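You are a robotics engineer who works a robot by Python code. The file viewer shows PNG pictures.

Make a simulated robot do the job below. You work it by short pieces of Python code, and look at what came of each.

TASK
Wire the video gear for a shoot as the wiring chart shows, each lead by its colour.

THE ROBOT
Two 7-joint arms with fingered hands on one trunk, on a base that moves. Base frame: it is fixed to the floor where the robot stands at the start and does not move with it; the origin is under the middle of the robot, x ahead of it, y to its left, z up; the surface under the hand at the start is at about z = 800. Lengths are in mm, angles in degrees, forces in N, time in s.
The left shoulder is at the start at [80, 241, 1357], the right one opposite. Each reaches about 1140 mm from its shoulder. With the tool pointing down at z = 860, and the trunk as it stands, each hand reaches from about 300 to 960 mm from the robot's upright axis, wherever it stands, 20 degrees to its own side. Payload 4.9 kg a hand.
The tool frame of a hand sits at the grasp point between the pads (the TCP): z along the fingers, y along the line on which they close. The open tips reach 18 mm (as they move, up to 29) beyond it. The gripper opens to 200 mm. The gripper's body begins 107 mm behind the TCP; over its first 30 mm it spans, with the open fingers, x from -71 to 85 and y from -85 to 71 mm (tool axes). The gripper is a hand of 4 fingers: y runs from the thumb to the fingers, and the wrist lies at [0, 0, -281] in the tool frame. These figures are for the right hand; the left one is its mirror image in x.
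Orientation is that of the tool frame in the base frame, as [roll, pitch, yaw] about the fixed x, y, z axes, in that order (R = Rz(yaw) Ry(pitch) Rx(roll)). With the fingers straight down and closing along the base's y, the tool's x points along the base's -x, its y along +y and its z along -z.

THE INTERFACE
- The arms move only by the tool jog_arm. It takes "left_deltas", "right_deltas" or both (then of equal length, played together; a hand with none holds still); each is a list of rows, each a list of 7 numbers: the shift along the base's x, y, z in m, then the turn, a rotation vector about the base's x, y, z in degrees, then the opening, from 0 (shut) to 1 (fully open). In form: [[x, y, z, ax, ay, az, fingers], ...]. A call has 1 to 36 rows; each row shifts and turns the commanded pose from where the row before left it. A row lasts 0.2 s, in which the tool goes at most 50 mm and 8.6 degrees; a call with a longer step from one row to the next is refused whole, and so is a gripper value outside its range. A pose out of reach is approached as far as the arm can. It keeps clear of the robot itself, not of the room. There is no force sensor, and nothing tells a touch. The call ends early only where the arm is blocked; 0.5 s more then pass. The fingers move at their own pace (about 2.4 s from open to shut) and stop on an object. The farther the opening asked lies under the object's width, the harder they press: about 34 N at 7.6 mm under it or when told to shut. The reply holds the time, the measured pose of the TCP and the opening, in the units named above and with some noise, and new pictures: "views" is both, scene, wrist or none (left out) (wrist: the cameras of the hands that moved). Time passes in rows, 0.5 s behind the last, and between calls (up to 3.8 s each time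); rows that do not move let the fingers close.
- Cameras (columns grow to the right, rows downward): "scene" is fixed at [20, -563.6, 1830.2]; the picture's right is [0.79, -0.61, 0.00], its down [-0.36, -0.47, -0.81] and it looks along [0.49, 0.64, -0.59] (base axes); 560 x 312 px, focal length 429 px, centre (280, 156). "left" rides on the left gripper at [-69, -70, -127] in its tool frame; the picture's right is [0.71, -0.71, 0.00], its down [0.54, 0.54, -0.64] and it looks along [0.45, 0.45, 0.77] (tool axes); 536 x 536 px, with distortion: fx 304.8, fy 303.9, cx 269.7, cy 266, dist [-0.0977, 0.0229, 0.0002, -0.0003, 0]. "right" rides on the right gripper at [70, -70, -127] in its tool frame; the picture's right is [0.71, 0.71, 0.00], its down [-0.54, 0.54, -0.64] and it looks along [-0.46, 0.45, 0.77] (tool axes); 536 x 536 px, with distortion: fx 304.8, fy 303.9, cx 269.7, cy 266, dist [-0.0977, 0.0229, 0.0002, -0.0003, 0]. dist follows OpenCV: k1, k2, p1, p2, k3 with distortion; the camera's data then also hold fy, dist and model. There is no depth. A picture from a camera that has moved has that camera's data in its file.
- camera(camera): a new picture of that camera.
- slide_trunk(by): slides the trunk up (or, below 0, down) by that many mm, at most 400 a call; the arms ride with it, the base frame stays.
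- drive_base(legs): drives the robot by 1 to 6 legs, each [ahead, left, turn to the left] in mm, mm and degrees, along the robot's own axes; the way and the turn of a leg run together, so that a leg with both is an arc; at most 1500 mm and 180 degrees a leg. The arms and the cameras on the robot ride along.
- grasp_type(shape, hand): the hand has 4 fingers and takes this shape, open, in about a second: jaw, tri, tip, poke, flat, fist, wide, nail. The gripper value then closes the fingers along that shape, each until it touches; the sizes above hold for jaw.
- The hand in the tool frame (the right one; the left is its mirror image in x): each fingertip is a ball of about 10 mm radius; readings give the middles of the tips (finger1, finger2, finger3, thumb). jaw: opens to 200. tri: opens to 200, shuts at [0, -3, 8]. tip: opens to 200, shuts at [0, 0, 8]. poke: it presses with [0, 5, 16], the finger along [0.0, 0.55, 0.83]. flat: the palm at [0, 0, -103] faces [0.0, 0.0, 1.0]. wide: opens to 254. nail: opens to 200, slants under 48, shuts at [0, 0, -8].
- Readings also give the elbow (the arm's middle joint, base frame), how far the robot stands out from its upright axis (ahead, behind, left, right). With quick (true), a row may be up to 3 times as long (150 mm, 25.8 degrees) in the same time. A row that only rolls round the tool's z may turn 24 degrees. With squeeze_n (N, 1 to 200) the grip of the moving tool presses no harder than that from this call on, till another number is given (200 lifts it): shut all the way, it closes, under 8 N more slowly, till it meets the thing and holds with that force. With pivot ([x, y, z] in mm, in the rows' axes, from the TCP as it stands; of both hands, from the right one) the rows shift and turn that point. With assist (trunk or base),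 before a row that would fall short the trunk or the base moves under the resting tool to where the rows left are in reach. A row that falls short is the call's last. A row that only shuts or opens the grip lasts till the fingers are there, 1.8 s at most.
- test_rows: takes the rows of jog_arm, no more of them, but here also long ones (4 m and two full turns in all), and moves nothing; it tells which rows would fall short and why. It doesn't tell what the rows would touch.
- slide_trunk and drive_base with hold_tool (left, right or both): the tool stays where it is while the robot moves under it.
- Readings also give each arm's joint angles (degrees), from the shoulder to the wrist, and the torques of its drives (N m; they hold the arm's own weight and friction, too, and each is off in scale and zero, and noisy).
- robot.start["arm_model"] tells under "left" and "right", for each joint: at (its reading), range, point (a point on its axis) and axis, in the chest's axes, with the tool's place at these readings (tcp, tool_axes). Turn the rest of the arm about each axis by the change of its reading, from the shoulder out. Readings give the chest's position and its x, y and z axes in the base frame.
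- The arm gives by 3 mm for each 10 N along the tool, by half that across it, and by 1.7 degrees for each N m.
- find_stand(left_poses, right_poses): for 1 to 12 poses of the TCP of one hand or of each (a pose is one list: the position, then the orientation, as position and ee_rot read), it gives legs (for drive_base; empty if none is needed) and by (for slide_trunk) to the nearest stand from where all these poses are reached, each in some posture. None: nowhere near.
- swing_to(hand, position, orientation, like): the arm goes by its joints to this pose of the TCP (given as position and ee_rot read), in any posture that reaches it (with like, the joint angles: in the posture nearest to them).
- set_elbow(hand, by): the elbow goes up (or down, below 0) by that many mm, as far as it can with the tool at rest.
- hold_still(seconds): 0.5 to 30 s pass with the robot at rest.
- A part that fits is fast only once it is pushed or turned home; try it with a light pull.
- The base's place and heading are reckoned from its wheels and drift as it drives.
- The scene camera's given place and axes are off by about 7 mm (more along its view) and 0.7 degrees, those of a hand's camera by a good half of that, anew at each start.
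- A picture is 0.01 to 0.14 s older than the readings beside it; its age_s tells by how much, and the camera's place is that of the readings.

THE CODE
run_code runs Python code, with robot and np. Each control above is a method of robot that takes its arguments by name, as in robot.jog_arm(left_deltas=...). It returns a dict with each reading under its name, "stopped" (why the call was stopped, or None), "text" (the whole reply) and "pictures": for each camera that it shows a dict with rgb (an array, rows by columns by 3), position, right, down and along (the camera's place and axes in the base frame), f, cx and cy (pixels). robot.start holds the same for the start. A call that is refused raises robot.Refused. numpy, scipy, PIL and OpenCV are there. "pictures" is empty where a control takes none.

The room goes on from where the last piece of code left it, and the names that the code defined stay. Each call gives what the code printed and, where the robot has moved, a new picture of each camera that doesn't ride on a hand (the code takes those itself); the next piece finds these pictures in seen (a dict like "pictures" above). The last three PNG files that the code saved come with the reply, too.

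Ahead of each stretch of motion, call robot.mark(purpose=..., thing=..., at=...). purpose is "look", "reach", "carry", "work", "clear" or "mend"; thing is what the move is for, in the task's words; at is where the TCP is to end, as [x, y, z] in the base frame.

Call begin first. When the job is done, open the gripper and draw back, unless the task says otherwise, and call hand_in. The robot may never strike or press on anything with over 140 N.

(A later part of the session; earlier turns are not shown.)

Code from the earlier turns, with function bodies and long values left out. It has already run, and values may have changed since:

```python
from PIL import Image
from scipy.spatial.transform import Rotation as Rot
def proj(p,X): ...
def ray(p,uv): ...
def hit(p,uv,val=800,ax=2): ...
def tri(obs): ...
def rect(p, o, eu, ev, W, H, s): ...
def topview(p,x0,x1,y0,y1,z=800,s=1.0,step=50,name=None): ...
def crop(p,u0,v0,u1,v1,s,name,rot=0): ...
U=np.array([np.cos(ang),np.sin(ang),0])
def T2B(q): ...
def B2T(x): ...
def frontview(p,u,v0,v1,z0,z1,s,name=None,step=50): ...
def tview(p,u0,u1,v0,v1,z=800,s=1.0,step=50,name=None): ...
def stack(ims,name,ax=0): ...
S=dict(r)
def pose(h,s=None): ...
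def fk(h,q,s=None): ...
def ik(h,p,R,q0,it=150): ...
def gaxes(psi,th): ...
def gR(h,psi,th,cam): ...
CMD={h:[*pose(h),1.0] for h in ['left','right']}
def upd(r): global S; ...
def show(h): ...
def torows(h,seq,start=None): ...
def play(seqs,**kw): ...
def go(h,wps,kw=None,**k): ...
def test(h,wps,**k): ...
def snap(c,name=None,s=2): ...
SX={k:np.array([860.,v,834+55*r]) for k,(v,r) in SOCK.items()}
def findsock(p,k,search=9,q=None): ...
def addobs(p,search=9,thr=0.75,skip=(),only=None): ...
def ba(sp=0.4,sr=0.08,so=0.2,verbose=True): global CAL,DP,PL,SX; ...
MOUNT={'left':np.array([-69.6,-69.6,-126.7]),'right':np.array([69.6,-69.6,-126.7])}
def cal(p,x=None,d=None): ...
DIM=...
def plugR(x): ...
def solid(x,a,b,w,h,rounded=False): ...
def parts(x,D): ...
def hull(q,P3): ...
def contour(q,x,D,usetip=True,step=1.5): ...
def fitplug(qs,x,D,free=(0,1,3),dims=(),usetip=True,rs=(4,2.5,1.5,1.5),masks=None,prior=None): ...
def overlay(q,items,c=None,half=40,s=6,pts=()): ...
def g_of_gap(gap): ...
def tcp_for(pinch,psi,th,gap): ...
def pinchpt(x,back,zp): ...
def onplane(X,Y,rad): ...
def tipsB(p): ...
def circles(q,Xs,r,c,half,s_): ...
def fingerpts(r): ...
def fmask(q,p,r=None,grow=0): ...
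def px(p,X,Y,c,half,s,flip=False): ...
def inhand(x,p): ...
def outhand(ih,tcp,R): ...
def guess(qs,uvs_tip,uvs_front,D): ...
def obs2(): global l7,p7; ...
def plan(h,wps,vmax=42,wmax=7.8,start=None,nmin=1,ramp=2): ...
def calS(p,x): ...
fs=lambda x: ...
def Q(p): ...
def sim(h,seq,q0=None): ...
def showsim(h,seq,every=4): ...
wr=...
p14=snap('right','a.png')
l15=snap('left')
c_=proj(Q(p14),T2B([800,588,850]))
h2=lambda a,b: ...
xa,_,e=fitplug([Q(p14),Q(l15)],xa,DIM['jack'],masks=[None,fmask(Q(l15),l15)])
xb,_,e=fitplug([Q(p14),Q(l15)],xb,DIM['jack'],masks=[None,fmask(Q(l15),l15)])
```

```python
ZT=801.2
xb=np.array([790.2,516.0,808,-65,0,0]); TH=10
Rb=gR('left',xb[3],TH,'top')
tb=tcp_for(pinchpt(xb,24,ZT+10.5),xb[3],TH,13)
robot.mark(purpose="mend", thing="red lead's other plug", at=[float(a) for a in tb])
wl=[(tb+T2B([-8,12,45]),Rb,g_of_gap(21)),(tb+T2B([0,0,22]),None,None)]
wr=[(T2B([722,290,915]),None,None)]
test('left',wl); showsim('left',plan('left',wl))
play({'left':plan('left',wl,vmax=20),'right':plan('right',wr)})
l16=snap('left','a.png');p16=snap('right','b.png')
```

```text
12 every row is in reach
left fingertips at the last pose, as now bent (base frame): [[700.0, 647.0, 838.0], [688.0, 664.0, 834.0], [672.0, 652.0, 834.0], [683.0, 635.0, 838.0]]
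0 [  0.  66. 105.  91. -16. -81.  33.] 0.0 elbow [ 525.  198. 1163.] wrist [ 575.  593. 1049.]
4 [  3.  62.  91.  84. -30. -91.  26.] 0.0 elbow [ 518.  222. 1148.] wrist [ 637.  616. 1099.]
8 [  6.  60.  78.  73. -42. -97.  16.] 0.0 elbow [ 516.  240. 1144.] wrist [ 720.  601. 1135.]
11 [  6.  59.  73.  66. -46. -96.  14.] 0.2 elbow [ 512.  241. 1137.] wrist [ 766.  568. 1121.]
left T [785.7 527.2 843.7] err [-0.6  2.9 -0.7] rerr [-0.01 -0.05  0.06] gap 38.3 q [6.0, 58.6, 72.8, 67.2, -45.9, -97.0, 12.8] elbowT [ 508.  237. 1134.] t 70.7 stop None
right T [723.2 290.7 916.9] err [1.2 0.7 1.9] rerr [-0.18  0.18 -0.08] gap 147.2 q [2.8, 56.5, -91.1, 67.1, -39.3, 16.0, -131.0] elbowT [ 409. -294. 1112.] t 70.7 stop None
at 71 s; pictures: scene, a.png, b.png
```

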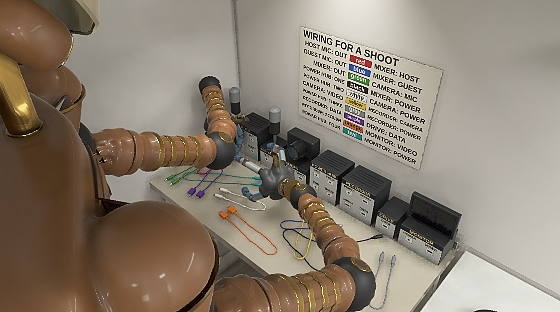

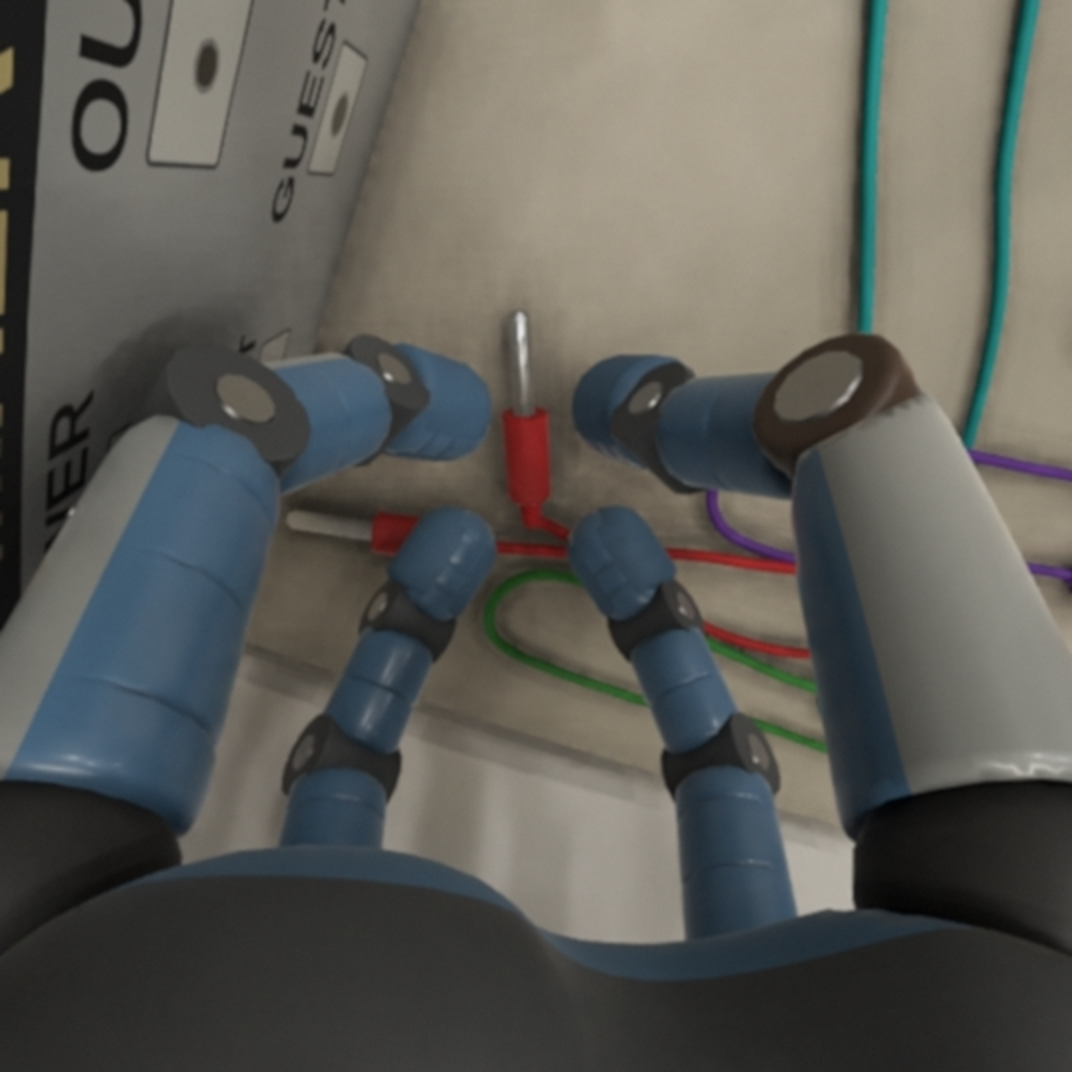

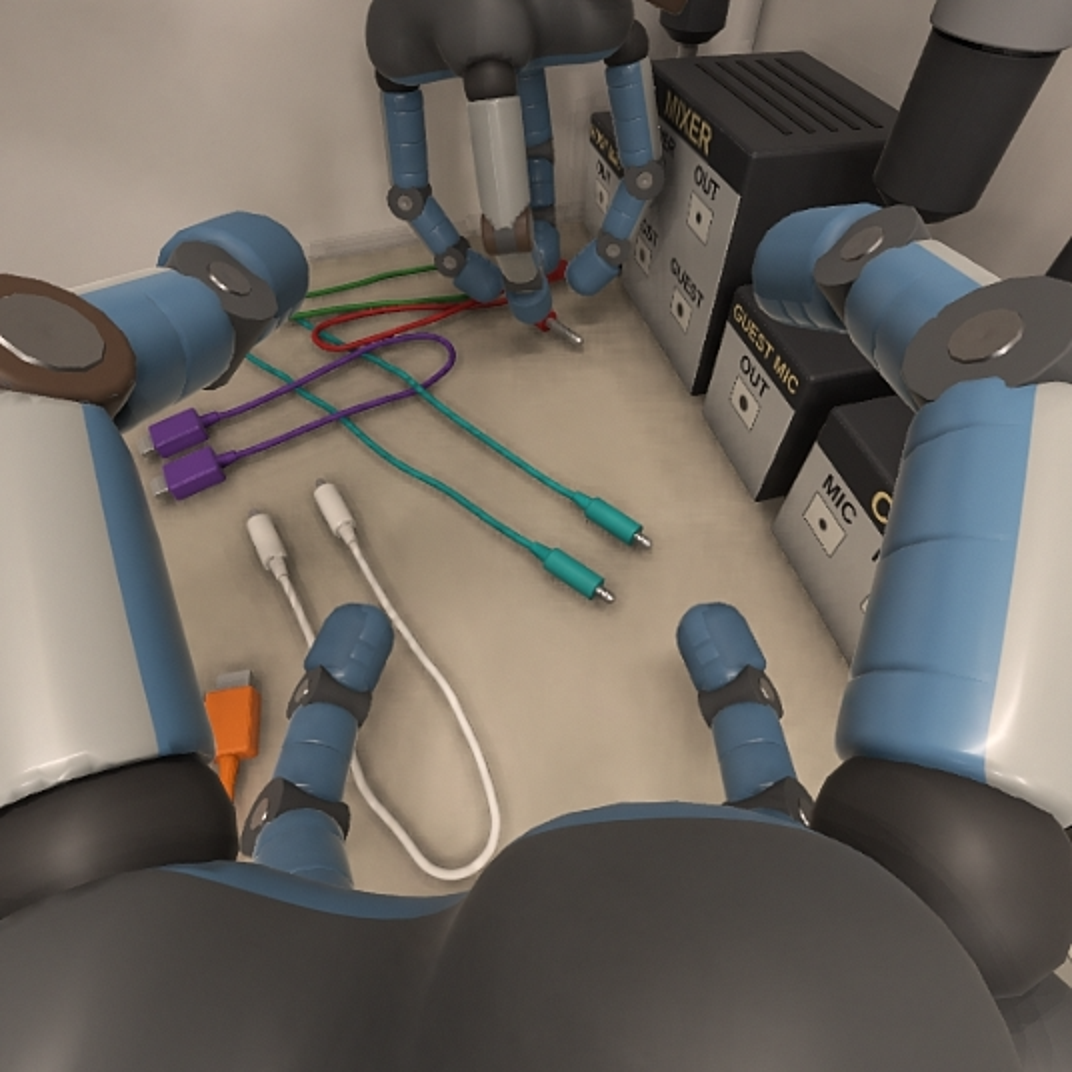

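```python
BOX={'host':(854,945,569,639,887),'mixer':(854,975,434,554,941),'guest':(854,945,349,419,887),'cam':(854.5,965,187,331,887),'lens':(862,910,229,289,957),'cambody':(900,955,205,313,970),
'hub':(855,975,49,169,941),'rec':(855.5,975,-95,33,941),'drive':(856,950,-181,-111,887),'mon':(856,950,-336,-196,887),'screen':(890,940,-336,-196,1000),'mic1':(875,920,582,626,1045),'mic2':(875,920,362,406,1045)}
def handspheres(h,p,R,g):
    r=10+100*g; out=[]
    for d in ([1,0,0],[0,1,0],[-1,0,0],[0,-1,0]):
        fp=[(r,8),(min(r+13.5,r*0.8+20),-11-0.08*max(r-31,0)),(68+0.45*(r-31.5) if r<31.5 else 68+0.33*(r-31.5),-49),(54,-112),(52,-135)]
        pts=[np.array(d)*a+np.array([0,0,b]) for a,b in fp]
        out+=[('tip',pts[0],10),('dip',pts[1],11),('mid',(pts[1]+pts[2])/2,11),('pip',pts[2],12),('prox',(pts[2]+pts[3])/2,12),('base',pts[3],16),('palm',pts[4],20)]
    out+=[('palm',np.array([0,0,-150.]),55),('cam',MOUNT[h],18),('neck',np.array([0,0,-215.]),42),('wrist',np.array([0,0,-281.]),48)]
    return [o[0] for o in out],np.array([o[1] for o in out])@R.T+p,np.array([o[2] for o in out],float)
def armspheres(h,q):
    pts=fk(h,q)[2]; sh,el,wr_=pts[1],pts[3],pts[5]
    X=[sh+(el-sh)*t for t in (0.3,0.5,0.7,0.85)]+[el]+[el+(wr_-el)*t for t in (0.2,0.4,0.6,0.8)]
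    return ['upper']*4+['elbow']+['fore']*4,np.array(X),np.array([62,58,56,56,65,52,48,46,44.])
def bodys(h,p,R,g,q):
    a=handspheres(h,p,R,g);b=armspheres(h,q); return a[0]+b[0],np.r_[a[1],b[1]],np.r_[a[2],b[2]]
def check(seqs,quiet=False):
    n=max(len(s) for s in seqs.values()); best={}; q={h:np.array(S[h+'_joint angles']) for h in CMD}; emax=0
    def rec(k,v,info):
        if k not in best or v<best[k][0]: best[k]=(round(float(v),1),info)
    for i in range(n):
        bs={}
        for h in CMD:
            p,R,g=seqs[h][min(i,len(seqs[h])-1)] if h in seqs else CMD[h]
            if h in seqs: q[h],e=ik(h,p,R,q[h]); emax=max(emax,e)
            bs[h]=bodys(h,p,R,g,q[h])
            if h not in seqs: continue
            nm,X,r=bs[h]; Tt=B2T(X)
            d=666-Tt[:,1]-r; rec('wall',d.min(),(h,nm[d.argmin()],i))
            d=995-Tt[:,0]-r; rec('back',d.min(),(h,nm[d.argmin()],i))
            d=np.where((Tt[:,0]>470)&(Tt[:,1]>-370),Tt[:,2]-ZT-r,999); rec('table',d.min(),(h,nm[d.argmin()],i))
            for k,b in BOX.items():
                lo=np.array([b[0],b[2],0]);hi=np.array([b[1],b[3],b[4]]); d=np.linalg.norm(np.maximum(np.maximum(lo-Tt,Tt-hi),0),axis=1)-r
                rec('dev',d.min(),(h,k,nm[d.argmin()],i))
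        a,b=bs['left'],bs['right']; d=np.linalg.norm(a[1][:,None]-b[1][None],axis=2)-a[2][:,None]-b[2][None]; j=np.unravel_index(d.argmin(),d.shape)
        rec('arms',d.min(),(a[0][j[0]],b[0][j[1]],i))
    if not quiet: print('check',n,'rows ikerr',round(emax,1),best,{h:q[h].round(0).tolist() for h in seqs})
    return best
check({'left':[CMD['left']]}); print(S['left_fingertips'])
xa,_,e=fitplug([Q(p14),Q(l16)],[819.2,574,808,14,0,0],DIM['jack'],masks=[None,fmask(Q(l16),l16,grow=-1)]);print(xa.round(1),e)
xb,_,e=fitplug([Q(p14),Q(l16)],xb,DIM['jack'],masks=[None,fmask(Q(l16),l16,grow=-1)]);print(xb.round(1),e)
stack([overlay(Q(l16),[(xa,DIM['jack']),(xb,DIM['jack'])],c=(225,225),half=90,s=5)],'a.png',1)
def pinchseq(h,way,gap,g):
    # way: list of (pinch point T, heading, theta)
    return [(tcp_for(T2B(P_),ps,th,gap),gR(h,ps,th,'top'),g) for P_,ps,th in way]
def interpway(way,n):
    a=np.array([np.r_[w[0],w[1],w[2]] for w in way]); d=np.r_[0,np.cumsum(np.maximum(np.linalg.norm(np.diff(a[:,:3],axis=0),axis=1)/5,np.linalg.norm(np.diff(a[:,3:],axis=0),axis=1)))]
    w=np.ones(n); w[0]=w[-1]=0.6 if n>2 else 1; t=np.cumsum(w)/w.sum()*d[-1]
    o=np.stack([np.interp(t,d,a[:,k]) for k in range(5)],1); return [(r_[:3],r_[3],r_[4]) for r_ in o]
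pb=B2T(pinchpt(xb,25,ZT+10))+[-2,0,0]
down=pinchseq('left',[(pb+[0,0,12],xb[3],10),(pb+[0,0,3],xb[3],10),(pb+[0,0,0.5],xb[3],10)],13,g_of_gap(21))
shut=pinchseq('left',[(pb,xb[3],10)]*2,10,0.10)
slide=pinchseq('left',interpway([(pb,xb[3],10),(np.array([768,505,ZT+10]),-40,20),(np.array([785,482,ZT+10]),0,42)],11),10,0.10)
check({'left':down});check({'left':down+shut+slide});check({'left':slide});
```

```text
check 1 rows ikerr 0.1 {'wall': (49.5, ('left', 'wrist', 0)), 'back': (137.7, ('left', 'pip', 0)), 'table': (21.8, ('left', 'tip', 0)), 'dev': (-3.3, ('left', 'mixer', 'pip', 0)), 'arms': (112.8, ('fore', 'dip', 0))} {'left': [6.0, 59.0, 73.0, 66.0, -46.0, -96.0, 14.0]}
[[-28.1, -0.1, 7.2], [0.1, 29.0, 7.8], [29.1, 0.5, 7.9], [-0.4, -29.9, 7.3]]
[818.9 574.8 808.   15.5   0.    0. ] 0.546773328363879
[790.2 516.3 808.  -65.9   0.    0. ] 0.5327257746807411
check 3 rows ikerr 0.1 {'wall': (47.9, ('left', 'wrist', 0)), 'back': (140.2, ('left', 'pip', 0)), 'table': (-0.2, ('left', 'tip', 2)), 'dev': (-0.8, ('left', 'mixer', 'pip', 0)), 'arms': (103.7, ('fore', 'dip', 2))} {'left': [7.0, 58.0, 73.0, 64.0, -45.0, -94.0, 13.0]}
check 16 rows ikerr 0.1 {'wall': (46.1, ('left', 'wrist', 5)), 'back': (140.2, ('left', 'pip', 0)), 'table': (-0.2, ('left', 'tip', 2)), 'dev': (-0.8, ('left', 'mixer', 'pip', 0)), 'arms': (85.1, ('fore', 'pip', 15))} {'left': [-15.0, 62.0, 107.0, 97.0, -17.0, -74.0, 45.0]}
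check 11 rows ikerr 0.0 {'wall': (46.1, ('left', 'wrist', 0)), 'back': (145.3, ('left', 'pip', 0)), 'table': (0.2, ('left', 'tip', 0)), 'dev': (4.3, ('left', 'mixer', 'pip', 0)), 'arms': (85.1, ('fore', 'pip', 10))} {'left': [-15.0, 62.0, 107.0, 97.0, -17.0, -74.0, 45.0]}
at 71 s; pictures: a.png
```

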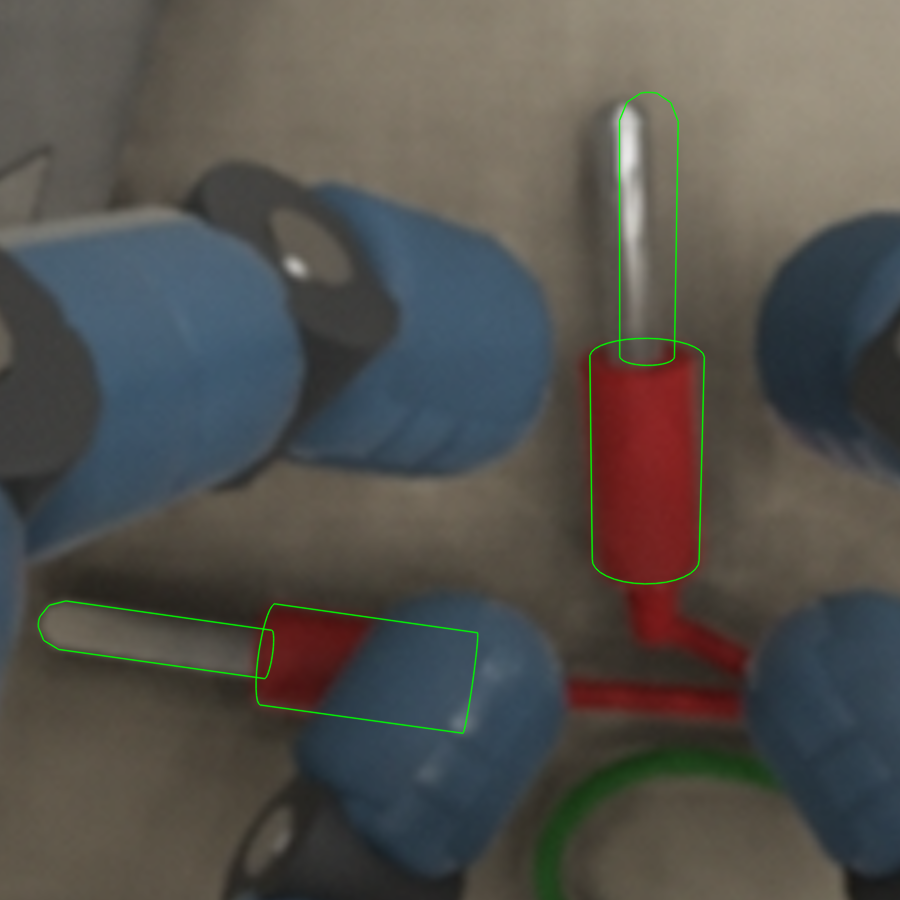

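```python
pb=B2T(pinchpt(xb,23,ZT+10))+[-2,0,0]
down=pinchseq('left',[(pb+[0,0,12],-64,11),(pb+[0,0,3],-64,11),(pb+[0,0,0.5],-64,11)],13,g_of_gap(21))
shut=pinchseq('left',[(pb,-64,11)]*2,10,0.105)
pe=np.array([782,482,ZT+10])
slide=pinchseq('left',interpway([(pb,-64,11),(np.array([770,505,ZT+10]),-35,14),(pe,0,22)],10),10,0.105)
rel=pinchseq('left',[(pe+[0,0,1],0,22),(pe+[0,0,12],0,23),(pe+[0,3,30],1,27)],10,g_of_gap(21))
check({'left':down+shut+slide+rel})
robot.mark(purpose="mend", thing="red lead's other plug", at=[float(a) for a in slide[-1][0]])
play({'left':down+shut+slide+rel})
l17=snap('left','a.png')
```

```text
check 18 rows ikerr 0.1 {'wall': (44.4, ('left', 'wrist', 4)), 'back': (137.8, ('left', 'cam', 11)), 'table': (-1.1, ('left', 'tip', 15)), 'dev': (-2.0, ('left', 'mixer', 'pip', 2)), 'arms': (81.8, ('fore', 'mid', 14))} {'left': [-14.0, 62.0, 94.0, 93.0, -36.0, -79.0, 62.0]}
left T [791.8 486.1 853.1] err [ 0.1  1.  -2. ] rerr [ 0.07 -0.04 -0.29] gap 39.3 q [-14.0, 61.4, 94.2, 94.1, -35.1, -79.7, 61.2] elbowT [ 496.  102. 1140.] t 74.8 stop None
at 75 s; pictures: scene, a.png
```

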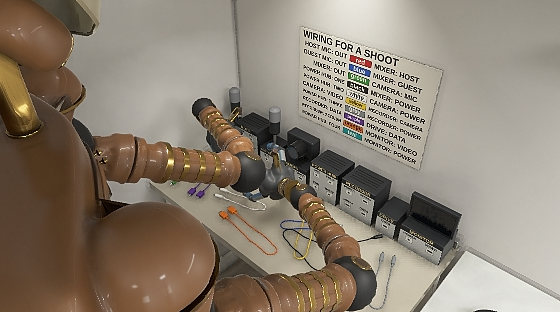

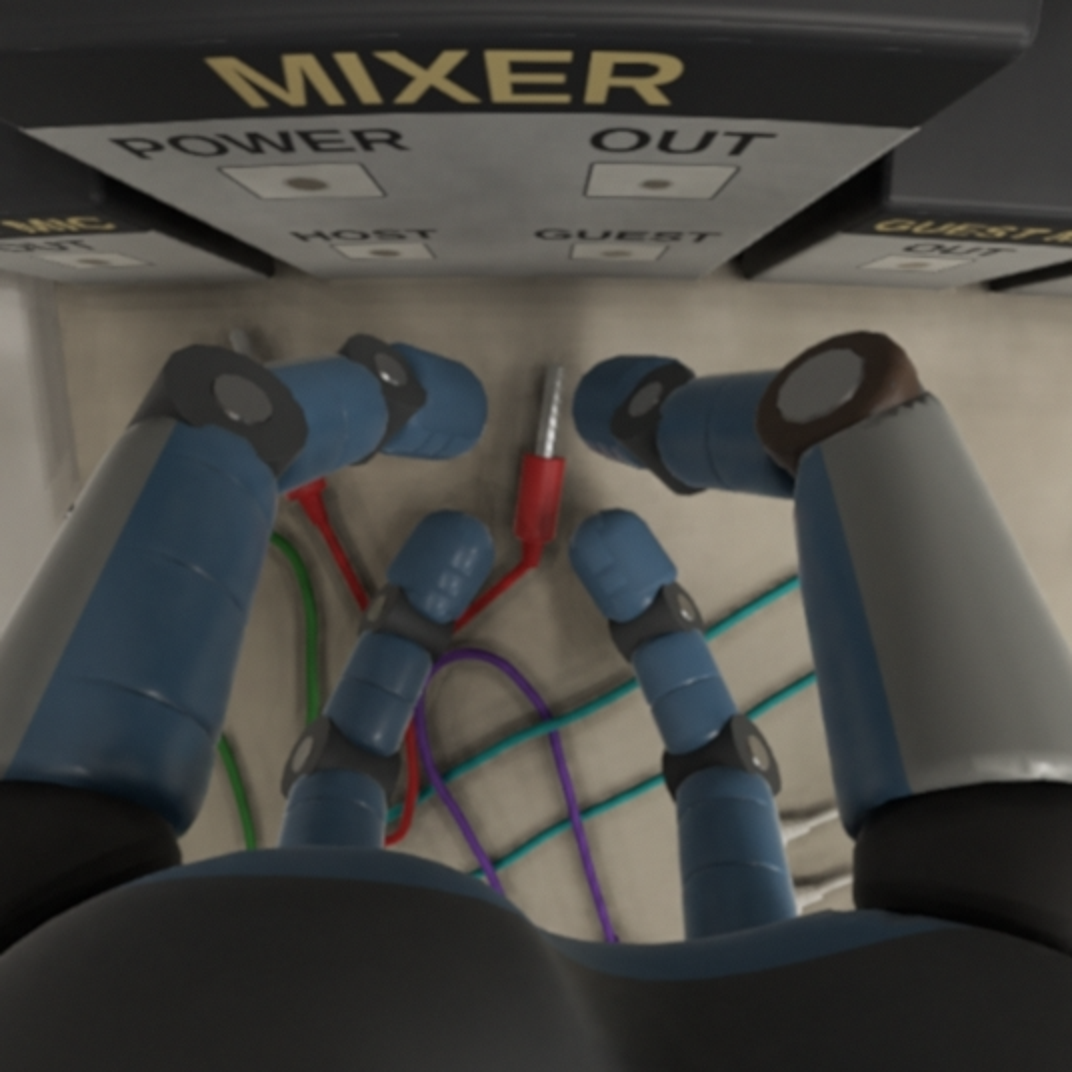

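```python
TH=52
pa=B2T(pinchpt(xa,22,ZT+9.5))
hov=pinchseq('left',[(pa+[-4,-1,18],xa[3],TH)],12,g_of_gap(21))[0]
sq={'left':plan('left',[(hov[0]+T2B([-5,-20,15]),None if False else gR('left',10,44,'top'),None),hov],vmax=25),'right':plan('right',[(T2B([745,385,900]),None,None)],vmax=16)}
b=check(sq)
robot.mark(purpose="reach", thing="red lead's plug", at=[float(a) for a in tcp_for(T2B(pa),xa[3],TH,12)])
if b['dev'][0]>2 and b['wall'][0]>5 and b['arms'][0]>20:
    play(sq)
    l18=snap('left');p18=snap('right')
    xa,_,e=fitplug([Q(l18)],xa,DIM['jack'],usetip=False,masks=[fmask(Q(l18),l18,grow=-1)]);print(xa.round(1),e)
    stack([overlay(Q(l18),[(xa,DIM['jack'])],half=70,s=5),overlay(Q(p18),[(xa,DIM['jack'])],half=50,s=7)],'a.png',1)
```

```text
check 8 rows ikerr 0.0 {'wall': (42.2, ('left', 'pip', 7)), 'back': (163.7, ('left', 'cam', 0)), 'table': (14.0, ('left', 'tip', 7)), 'dev': (23.2, ('left', 'mixer', 'tip', 7)), 'arms': (48.8, ('elbow', 'fore', 7))} {'left': [-13.0, 58.0, 104.0, 95.0, -4.0, -64.0, 54.0], 'right': [-18.0, 55.0, -76.0, 42.0, -34.0, 23.0, -142.0]}
left T [797.  570.7 844.3] err [-0.1  1.9 -1.9] rerr [0.02 0.29 0.01] gap 39.4 q [-12.9, 57.7, 104.7, 96.3, -3.7, -65.0, 53.4] elbowT [ 478.  120. 1110.] t 77.6 stop None
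right T [744.9 386.9 901.9] err [-0.1  1.9  1.9] rerr [-0.11  0.18 -0.01] gap 147.2 q [-16.5, 55.5, -77.0, 45.4, -35.5, 21.4, -139.2] elbowT [ 405. -167. 1110.] t 77.6 stop None
[817.8 573.9 808.   19.8   0.    0. ] 0.20441899416349213
at 78 s; pictures: scene, a.png
```

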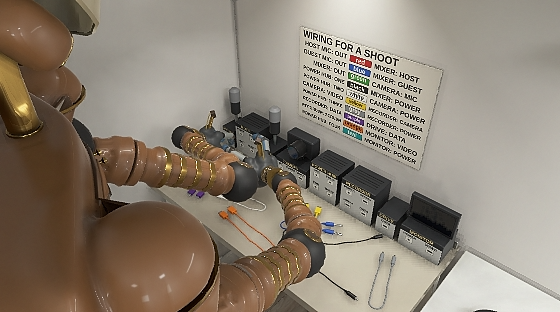

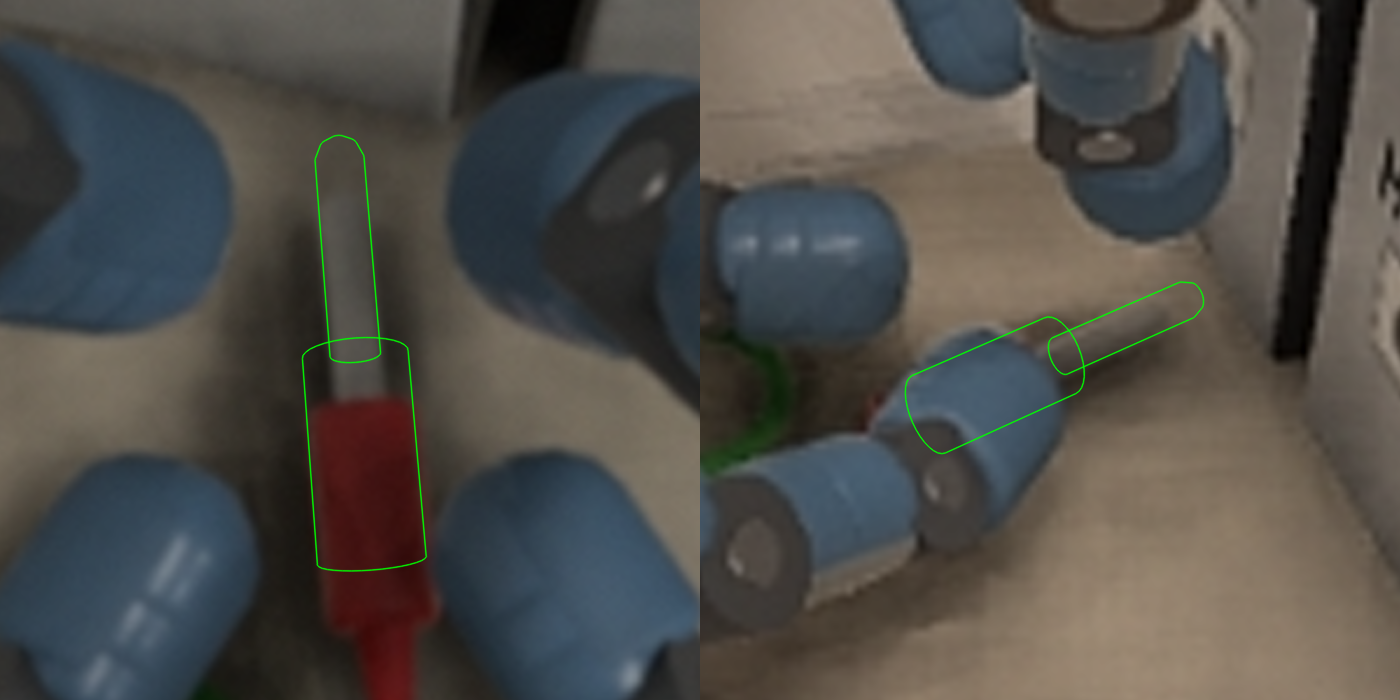

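```python
xa=xa+np.array([-7.3,-2.6,0,0,0,0])
xa,_,e=fitplug([Q(l18)],xa,DIM['jack'],usetip=False,masks=[fmask(Q(l18),l18,grow=-1)]);print(xa.round(1),e)
stack([overlay(Q(l18),[(xa,DIM['jack'])],half=70,s=5),overlay(Q(p18),[(xa,DIM['jack'])],half=50,s=7)],'a.png',1)
def rollR(R,deg): return Rot.from_rotvec(U*np.radians(deg)).as_matrix()@R   # + leans the hand to the right
def graspseq(h,x,back,th,gap0,g1,gapc,zp=8.3):
    P_=B2T(pinchpt(x,back,ZT+zp))
    d=pinchseq(h,[(P_+[0,0,9],x[3],th),(P_+[0,0,3],x[3],th),(P_+[0,0,1.5],x[3],th)],gapc,g_of_gap(gap0))
    c=pinchseq(h,[(P_,x[3],th)]*4,gapc,g1)
    return d,c
d,c=graspseq('left',xa,21.5,52,21,0.045,9)
check({'left':d+c}); print(B2T(c[-1][0]))
```

```text
[810.3 571.4 808.   20.7   0.    0. ] 0.2103500675877198
check 7 rows ikerr 0.1 {'wall': (48.4, ('left', 'pip', 0)), 'back': (167.4, ('left', 'tip', 0)), 'table': (-4.9, ('left', 'tip', 2)), 'dev': (26.4, ('left', 'mixer', 'tip', 0)), 'arms': (39.6, ('palm', 'tip', 0))} {'left': [-15.0, 58.0, 108.0, 95.0, -3.0, -57.0, 55.0]}
[792.65092858 564.69676121 825.85144773]
at 78 s; pictures: a.png
```

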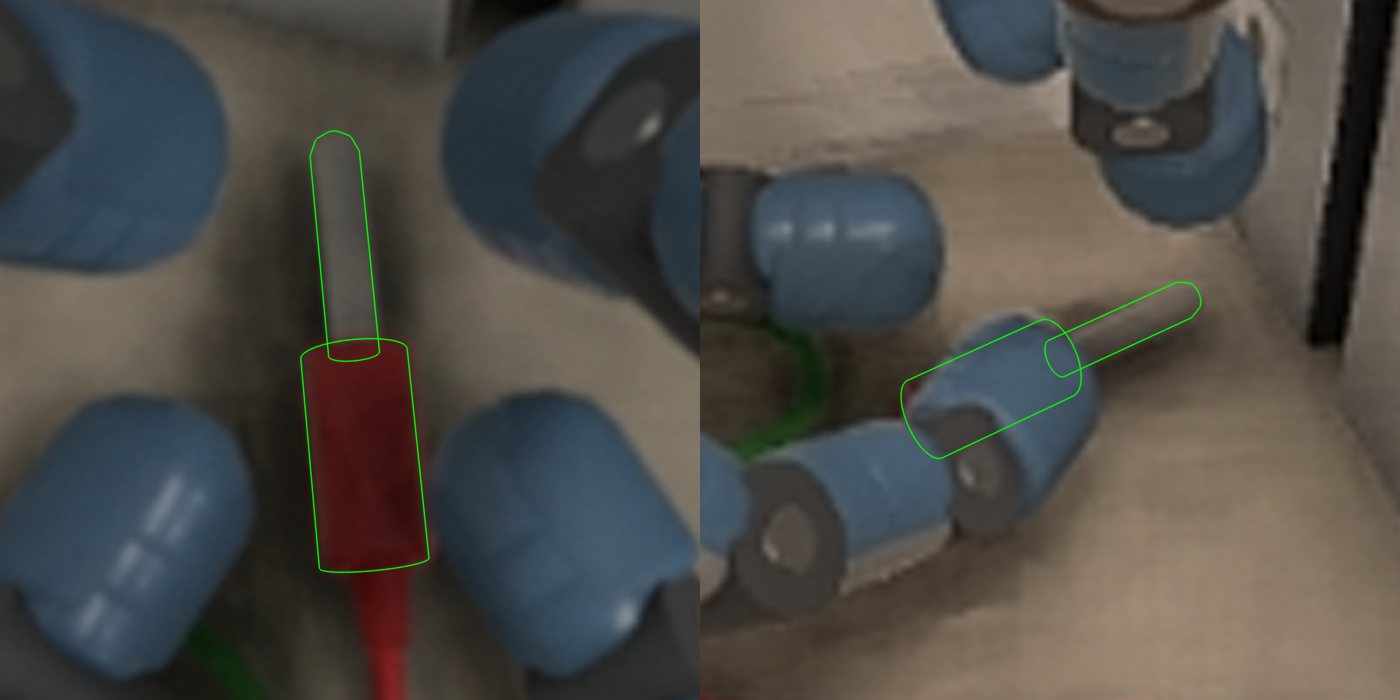

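```python
off=gaxes(xa[3],52)[1]*0.7
d=[(a+off,b,g) for a,b,g in d]; c=[(a+off,b,g) for a,b,g in c]
play({'left':d+c}); print(S['left_fingertips'])
l19=snap('left');p19=snap('right'); print(B2T(tipsB(l19)).round(1))
Rn=rollR(gR('left',0,52,'top'),8)
# nominal plug in hand: as on the table
IH=inhand(xa+[2,0.7,3,0,0,0],l19)
def tcp_to(ih,front,R): return T2B(front)-R@ih[0]
pre=tcp_to(IH,SX['host']+[-38,0,0],Rn)
robot.mark(purpose="carry", thing="red lead's plug", at=[float(a) for a in pre+38*U])
sq={'left':plan('left',[(CMD['left'][0]+T2B([-1,0,12]),None,None),(pre,Rn,None)],vmax=12,wmax=5)}
b=check(sq); play(sq); print(S['left_fingertips'])
l20=snap('left');p20=snap('right'); x0=outhand(IH,l20['tcp'],l20['R']); print(x0.round(1),SX['host'])
stack([overlay(Q(l19),[],c=(268,220),half=70,s=5),overlay(Q(p19),[],c=proj(Q(p19),T2B(xa[:3])),half=50,s=7)],'a.png',1)
c1=(268,215);c2=proj(Q(p20),T2B(x0[:3]+[10,0,0]))
stack([overlay(Q(l20),[],c=c1,half=65,s=6),overlay(Q(p20),[],c=c2,half=39,s=10)],'b.png',1)
```

```text
left T [792.5 565.4 825.7] err [ 0.1  0.  -0.2] rerr [ 0.13 -0.07 -0.08] gap 17.8 q [-15.7, 57.7, 107.8, 96.0, -2.6, -58.2, 55.3] elbowT [ 472.  100. 1105.] t 79.4 stop None
[[-6.8, 1.4, 1.2], [-6.4, 13.3, 4.8], [12.2, -3.9, 5.0], [0.6, -10.4, 3.5]]
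[[793.5 571.9 828. ]
 [788.3 578.7 818.9]
 [796.8 554.8 818. ]
 [801.8 560.5 829. ]]
check 7 rows ikerr 0.2 {'wall': (8.7, ('left', 'pip', 6)), 'back': (177.6, ('left', 'tip', 5)), 'table': (7.1, ('left', 'tip', 0)), 'dev': (36.6, ('left', 'host', 'tip', 5)), 'arms': (39.8, ('elbow', 'fore', 0))} {'left': [-4.0, 52.0, 95.0, 91.0, 0.0, -75.0, 42.0]}
left T [793.2 602.5 854.7] err [-1.5 -0.1 -1. ] rerr [ 0.02  0.3  -0.02] gap 17.8 q [-4.3, 52.4, 95.7, 92.0, -0.2, -76.0, 41.5] elbowT [ 470.  178. 1080.] t 81.6 stop None
[[-6.8, 1.4, 1.2], [-6.4, 13.3, 4.8], [12.2, -3.9, 5.0], [0.6, -10.4, 3.5]]
[814.  603.8 839.9   0.1  -0.4   7.9] [853.64567339 603.87502966 841.04334885]
at 82 s; pictures: scene, a.png, b.png
```

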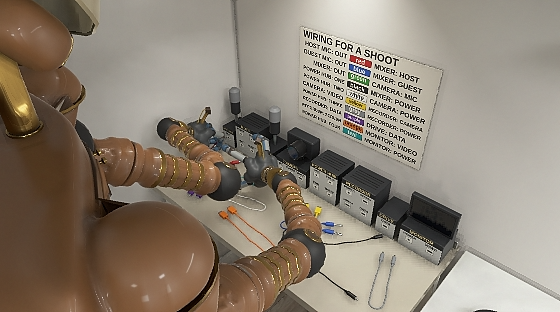

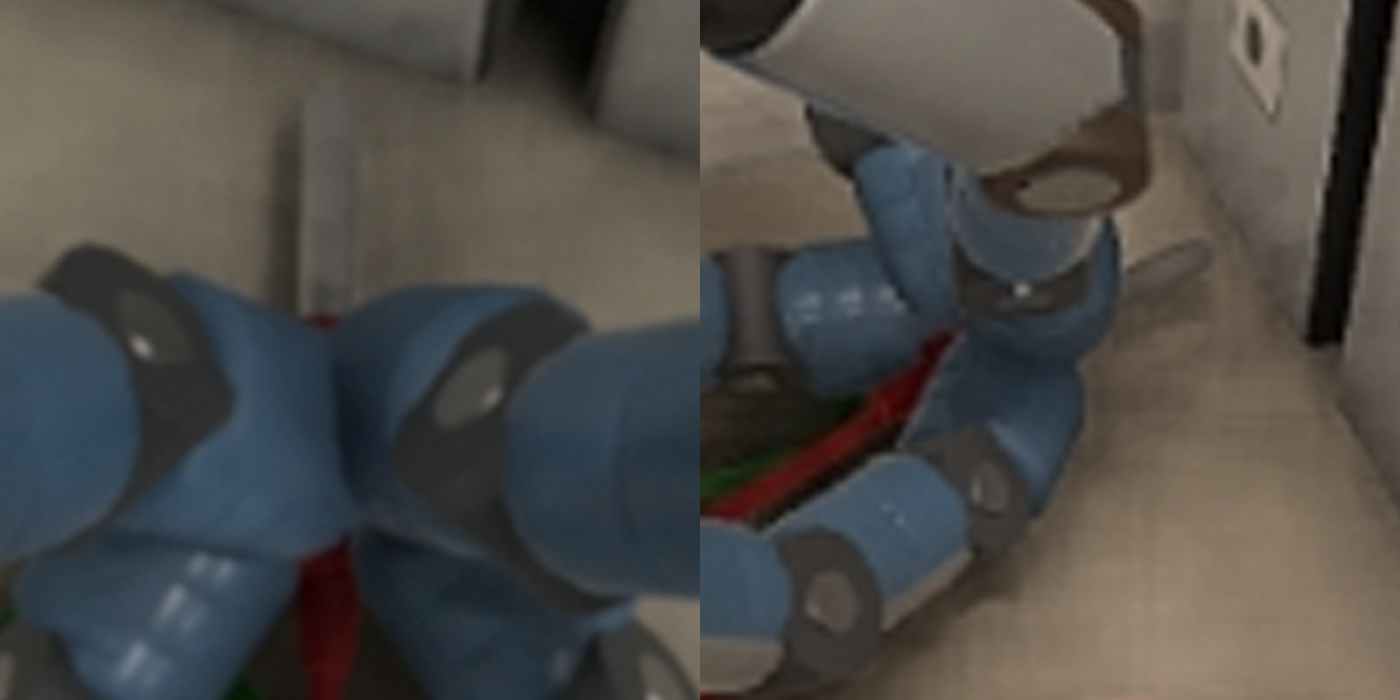

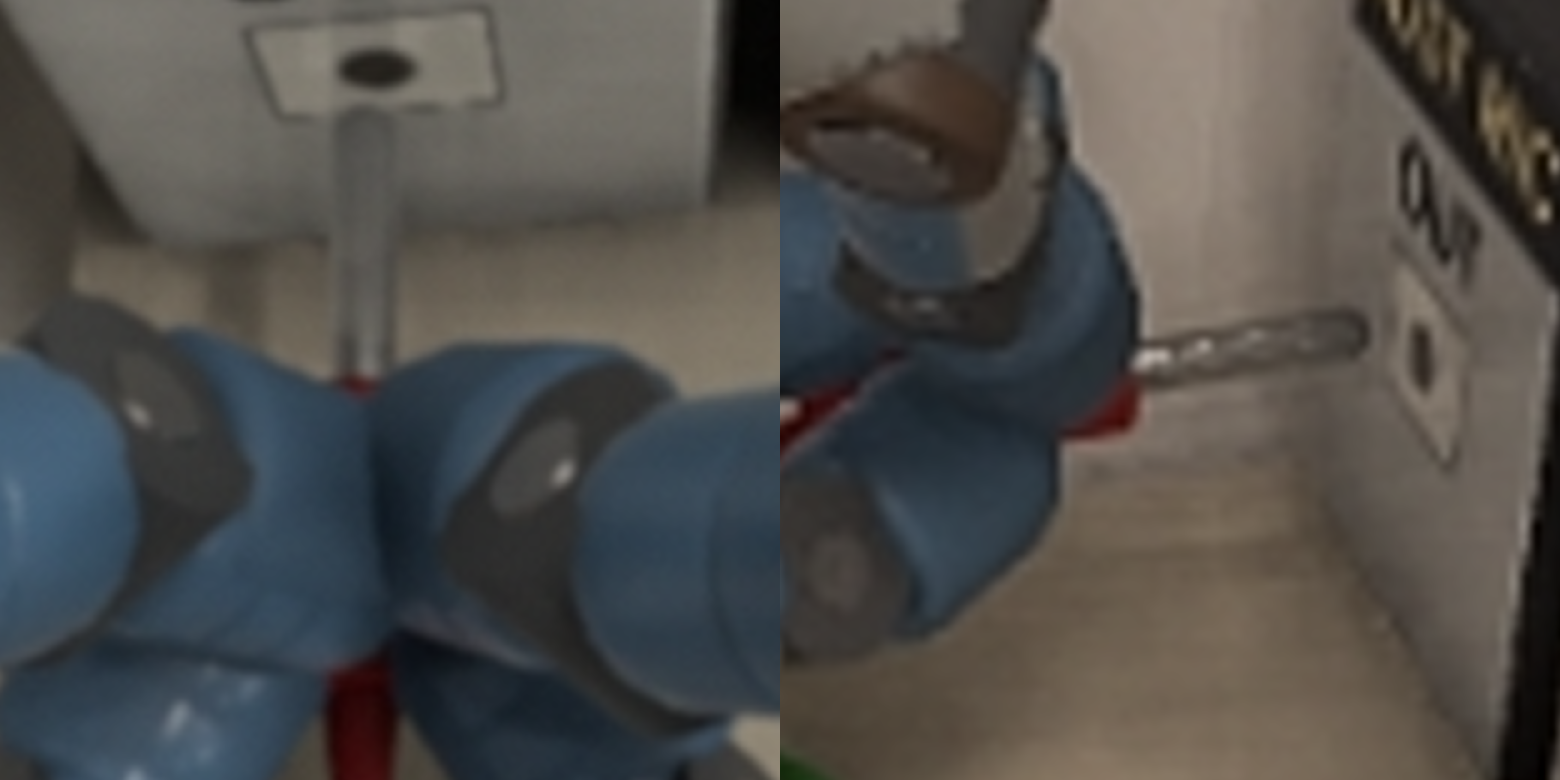

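```python
def anchor(q,k,uv=None):
    # turn the camera a hair so that socket k projects where it is seen
    if uv is None:
        f_=findsock(q,k,3,q=q); uv=f_[0]; sc=f_[1]
    else: sc=1
    a=ray(q,uv); b=T2B(SX[k])-q['position']; b/=np.linalg.norm(b)
    Rr=Rot.from_rotvec(np.cross(a,b)).as_matrix(); q2=dict(q)
    for n in('right','down','along'): q2[n]=Rr@q[n]
    print('anchor',k,np.round(proj(q,T2B(SX[k]))-uv,2),round(float(sc),2))
    return q2
def axis2(qa,a1,a2,qb,b1,b2):
    n1=np.cross(ray(qa,a1),ray(qa,a2)); n2=np.cross(ray(qb,b1),ray(qb,b2)); d=B2T(np.cross(n1,n2)); d/=np.linalg.norm(d); d*=np.sign(d[0])
    return np.degrees(np.arctan2(d[1],d[0])),np.degrees(np.arcsin(d[2]))
ql=anchor(Q(l20),'host',px(0,377,67,c1,65,6)); qr=anchor(Q(p20),'host',px(0,641,358,c2,39,10))
Xt,e=tri([(ql,px(0,362,106,c1,65,6)),(qr,px(0,588,331,c2,39,10))]);print(B2T(Xt)-SX['host'],e)
print(axis2(ql,px(0,362,130,c1,65,6),px(0,361,370,c1,65,6),qr,px(0,570,333,c2,39,10),px(0,365,366,c2,39,10)))
```

```text
anchor host [-1.43 -1.14] 1.0
anchor host [-0.21  0.12] 1.0
[-6.62166041  0.84665865  3.93345378] [array([0. , 0.1]), array([ 0., -0.])]
(np.float64(-0.24527139445907847), np.float64(1.3369825690820634))
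at 82 s; pictures: none, as the robot has not moved
```

```python
def settip(h,p,Xt,psi,pitch,roll=0):
    global TIP
    TIP=(p['R'].T@(Xt-p['tcp']), p['R'].T@plugR([0,0,0,psi,pitch,roll]))
def tipnow(h):
    p,R=pose(h); x=outhand(TIP,p,R); return x
def totip(h,k,du,dv=0,dz=0,fixrot=True,n=2,gain=1.0,psi=0,pitch=0,roll=None):
    p,R=pose(h); x=outhand(TIP,p,R)
    Rd=plugR([0,0,0,psi,pitch,x[5] if roll is None else roll])@plugR(x).T if fixrot else np.eye(3)
    pd=T2B(SX[k]+[du,dv,dz])-Rd@R@TIP[0]
    c=CMD[h]; tgt=(c[0]+(pd-p)*gain,Rd@c[1],c[2])
    return plan(h,[tgt],nmin=n,vmax=8,wmax=3,ramp=1)
settip('left',l20,Xt,-0.25,1.3,8)
robot.mark(purpose="work", thing="red lead's plug into HOST MIC: OUT", at=[float(a) for a in CMD['left'][0]+T2B([37,0,-4])])
play({'left':totip('left','host',-2.5)}); print((tipnow('left')-np.r_[SX['host'],0,0,0]).round(1),S['left_fingertips'])
l21=snap('left');p21=snap('right')
stack([overlay(Q(l21),[],c=c1,half=65,s=6,pts=[T2B(tipnow('left')[:3])]),overlay(Q(p21),[],c=c2,half=39,s=10,pts=[T2B(tipnow('left')[:3])])],'b.png',1)
```

```text
left T [799.1 603.  851.9] err [-0.   1.5 -1.1] rerr [ 0.01 -0.15 -0.19] gap 17.8 q [-4.2, 52.6, 95.3, 91.1, -1.2, -75.1, 42.1] elbowT [ 470.  178. 1083.] t 82.7 stop None
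[-0.9  1.4  0.3 -0.2  0.4  8. ] [[-6.8, 1.4, 1.2], [-6.4, 13.3, 4.8], [12.2, -3.9, 5.0], [0.6, -10.4, 3.5]]
at 83 s; pictures: scene, b.png
```

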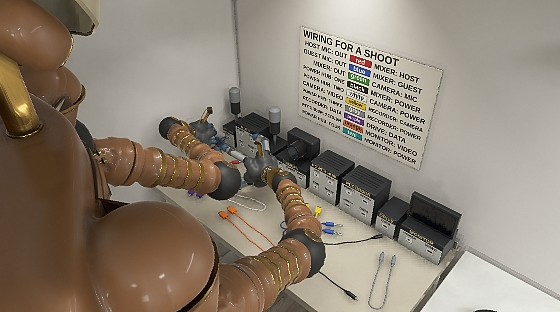

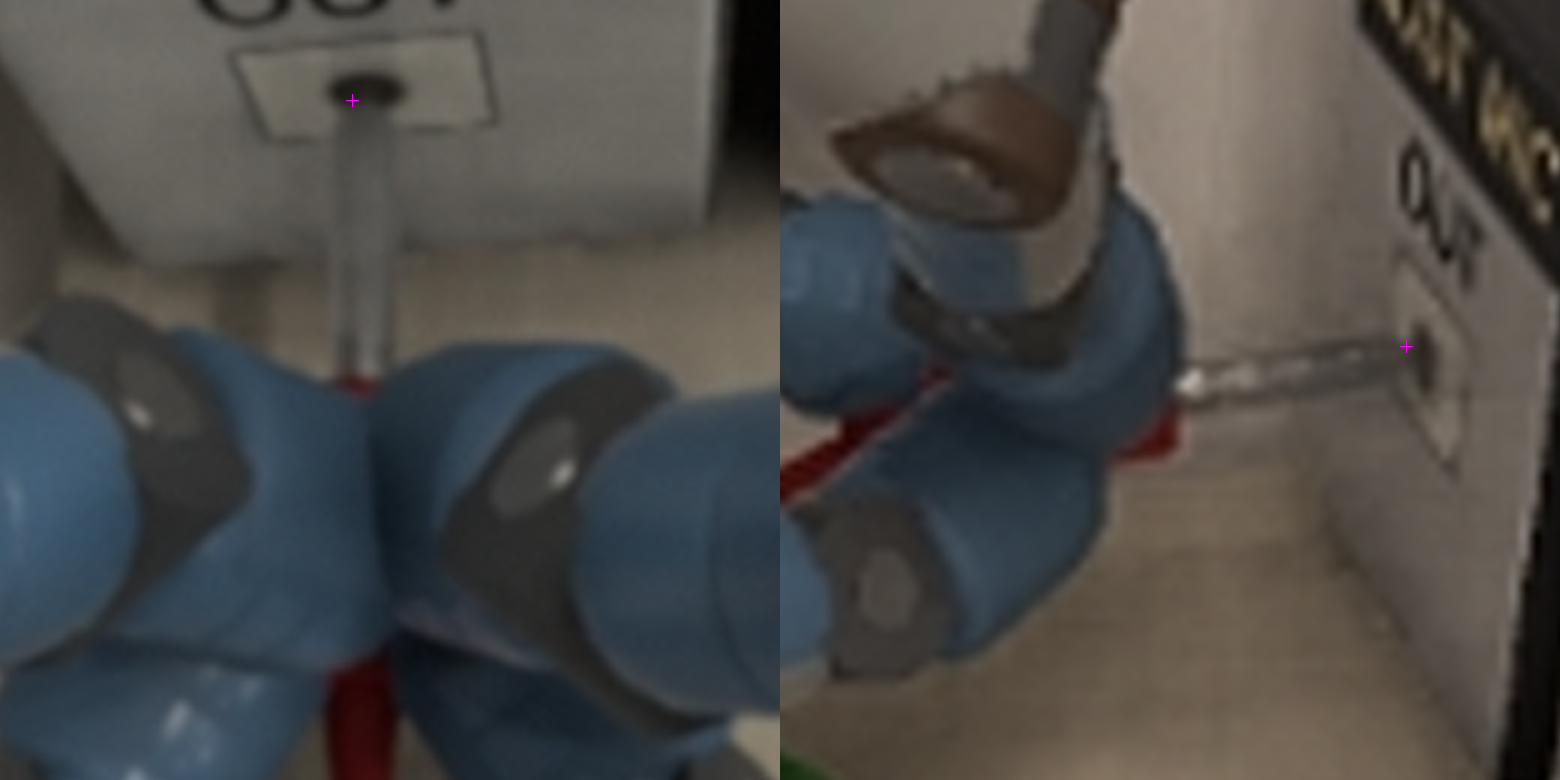

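```python
_snap=snap
def snap(c,name=None,s=2):
    p=_snap(c,name,s)
    if c!='scene': p['cmd']=(CMD[c][0].copy(),CMD[c][1].copy())
    return p
def rel(h,d,n=2,g=None):
    c=CMD[h]; return [(c[0]+T2B(d)*(i+1)/n,c[1],c[2] if g is None else g) for i in range(n)]
play({'left':rel('left',[14,-0.3,0],4)}); print(S['left_fingertips'],S['left_joint torques'])
l22=snap('left');p22=snap('right')
stack([overlay(Q(l22),[],c=c1,half=65,s=6),overlay(Q(p22),[],c=c2,half=39,s=10)],'b.png',1)
```

```text
left T [812.7 602.8 852.3] err [-0.5  1.6 -0.7] rerr [-0.12 -0.16  0.24] gap 15.6 q [-3.9, 53.2, 94.6, 89.5, -2.2, -73.4, 43.0] elbowT [ 477.  179. 1087.] t 86.2 stop None
[[-10.3, -0.9, 3.6], [-4.6, 16.3, 5.7], [14.0, -3.9, 7.0], [0.9, -11.7, 5.7]] [-0.59, 40.59, -9.72, 4.19, 1.65, 0.58, 0.13]
at 86 s; pictures: scene, b.png
```

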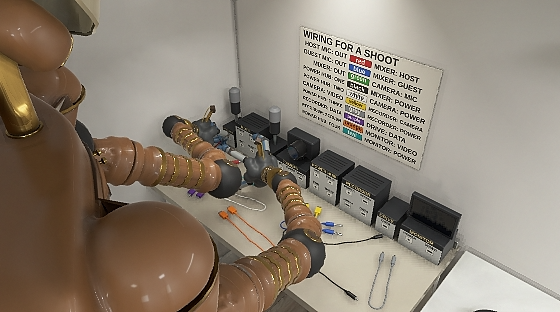

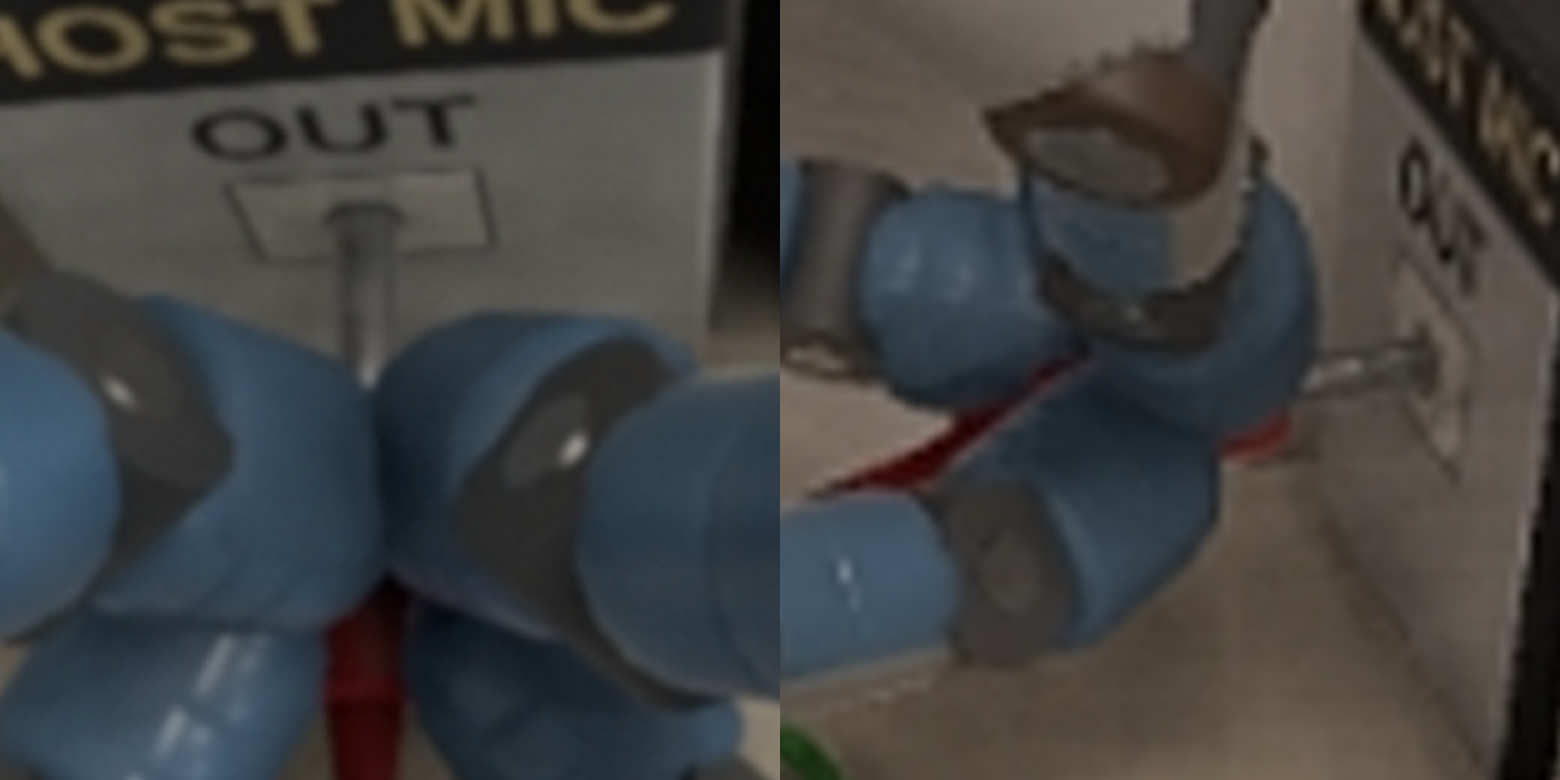

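```python
play({'left':rel('left',[17,0,0],5)}); print(S['left_fingertips'],S['left_joint torques'])
l23=snap('left');p23=snap('right')
stack([overlay(Q(l23),[],c=(268,235),half=65,s=6),overlay(Q(p23),[],c=c2,half=39,s=10)],'b.png',1)
```

```text
left T [825.4 602.5 853.9] err [-4.7  1.3  0.9] rerr [-0.15  0.15  0.44] gap 13.6 q [-3.1, 53.9, 93.6, 87.3, -3.4, -71.8, 43.9] elbowT [ 480.  183. 1092.] t 89.2 stop None
[[-6.7, 1.1, 2.4], [-5.3, 14.3, 6.0], [11.2, -2.4, 5.7], [-0.4, -11.5, 5.4]] [-1.96, 46.27, -11.57, 1.71, 2.82, 0.86, 0.07]
at 90 s; pictures: scene, b.png
```

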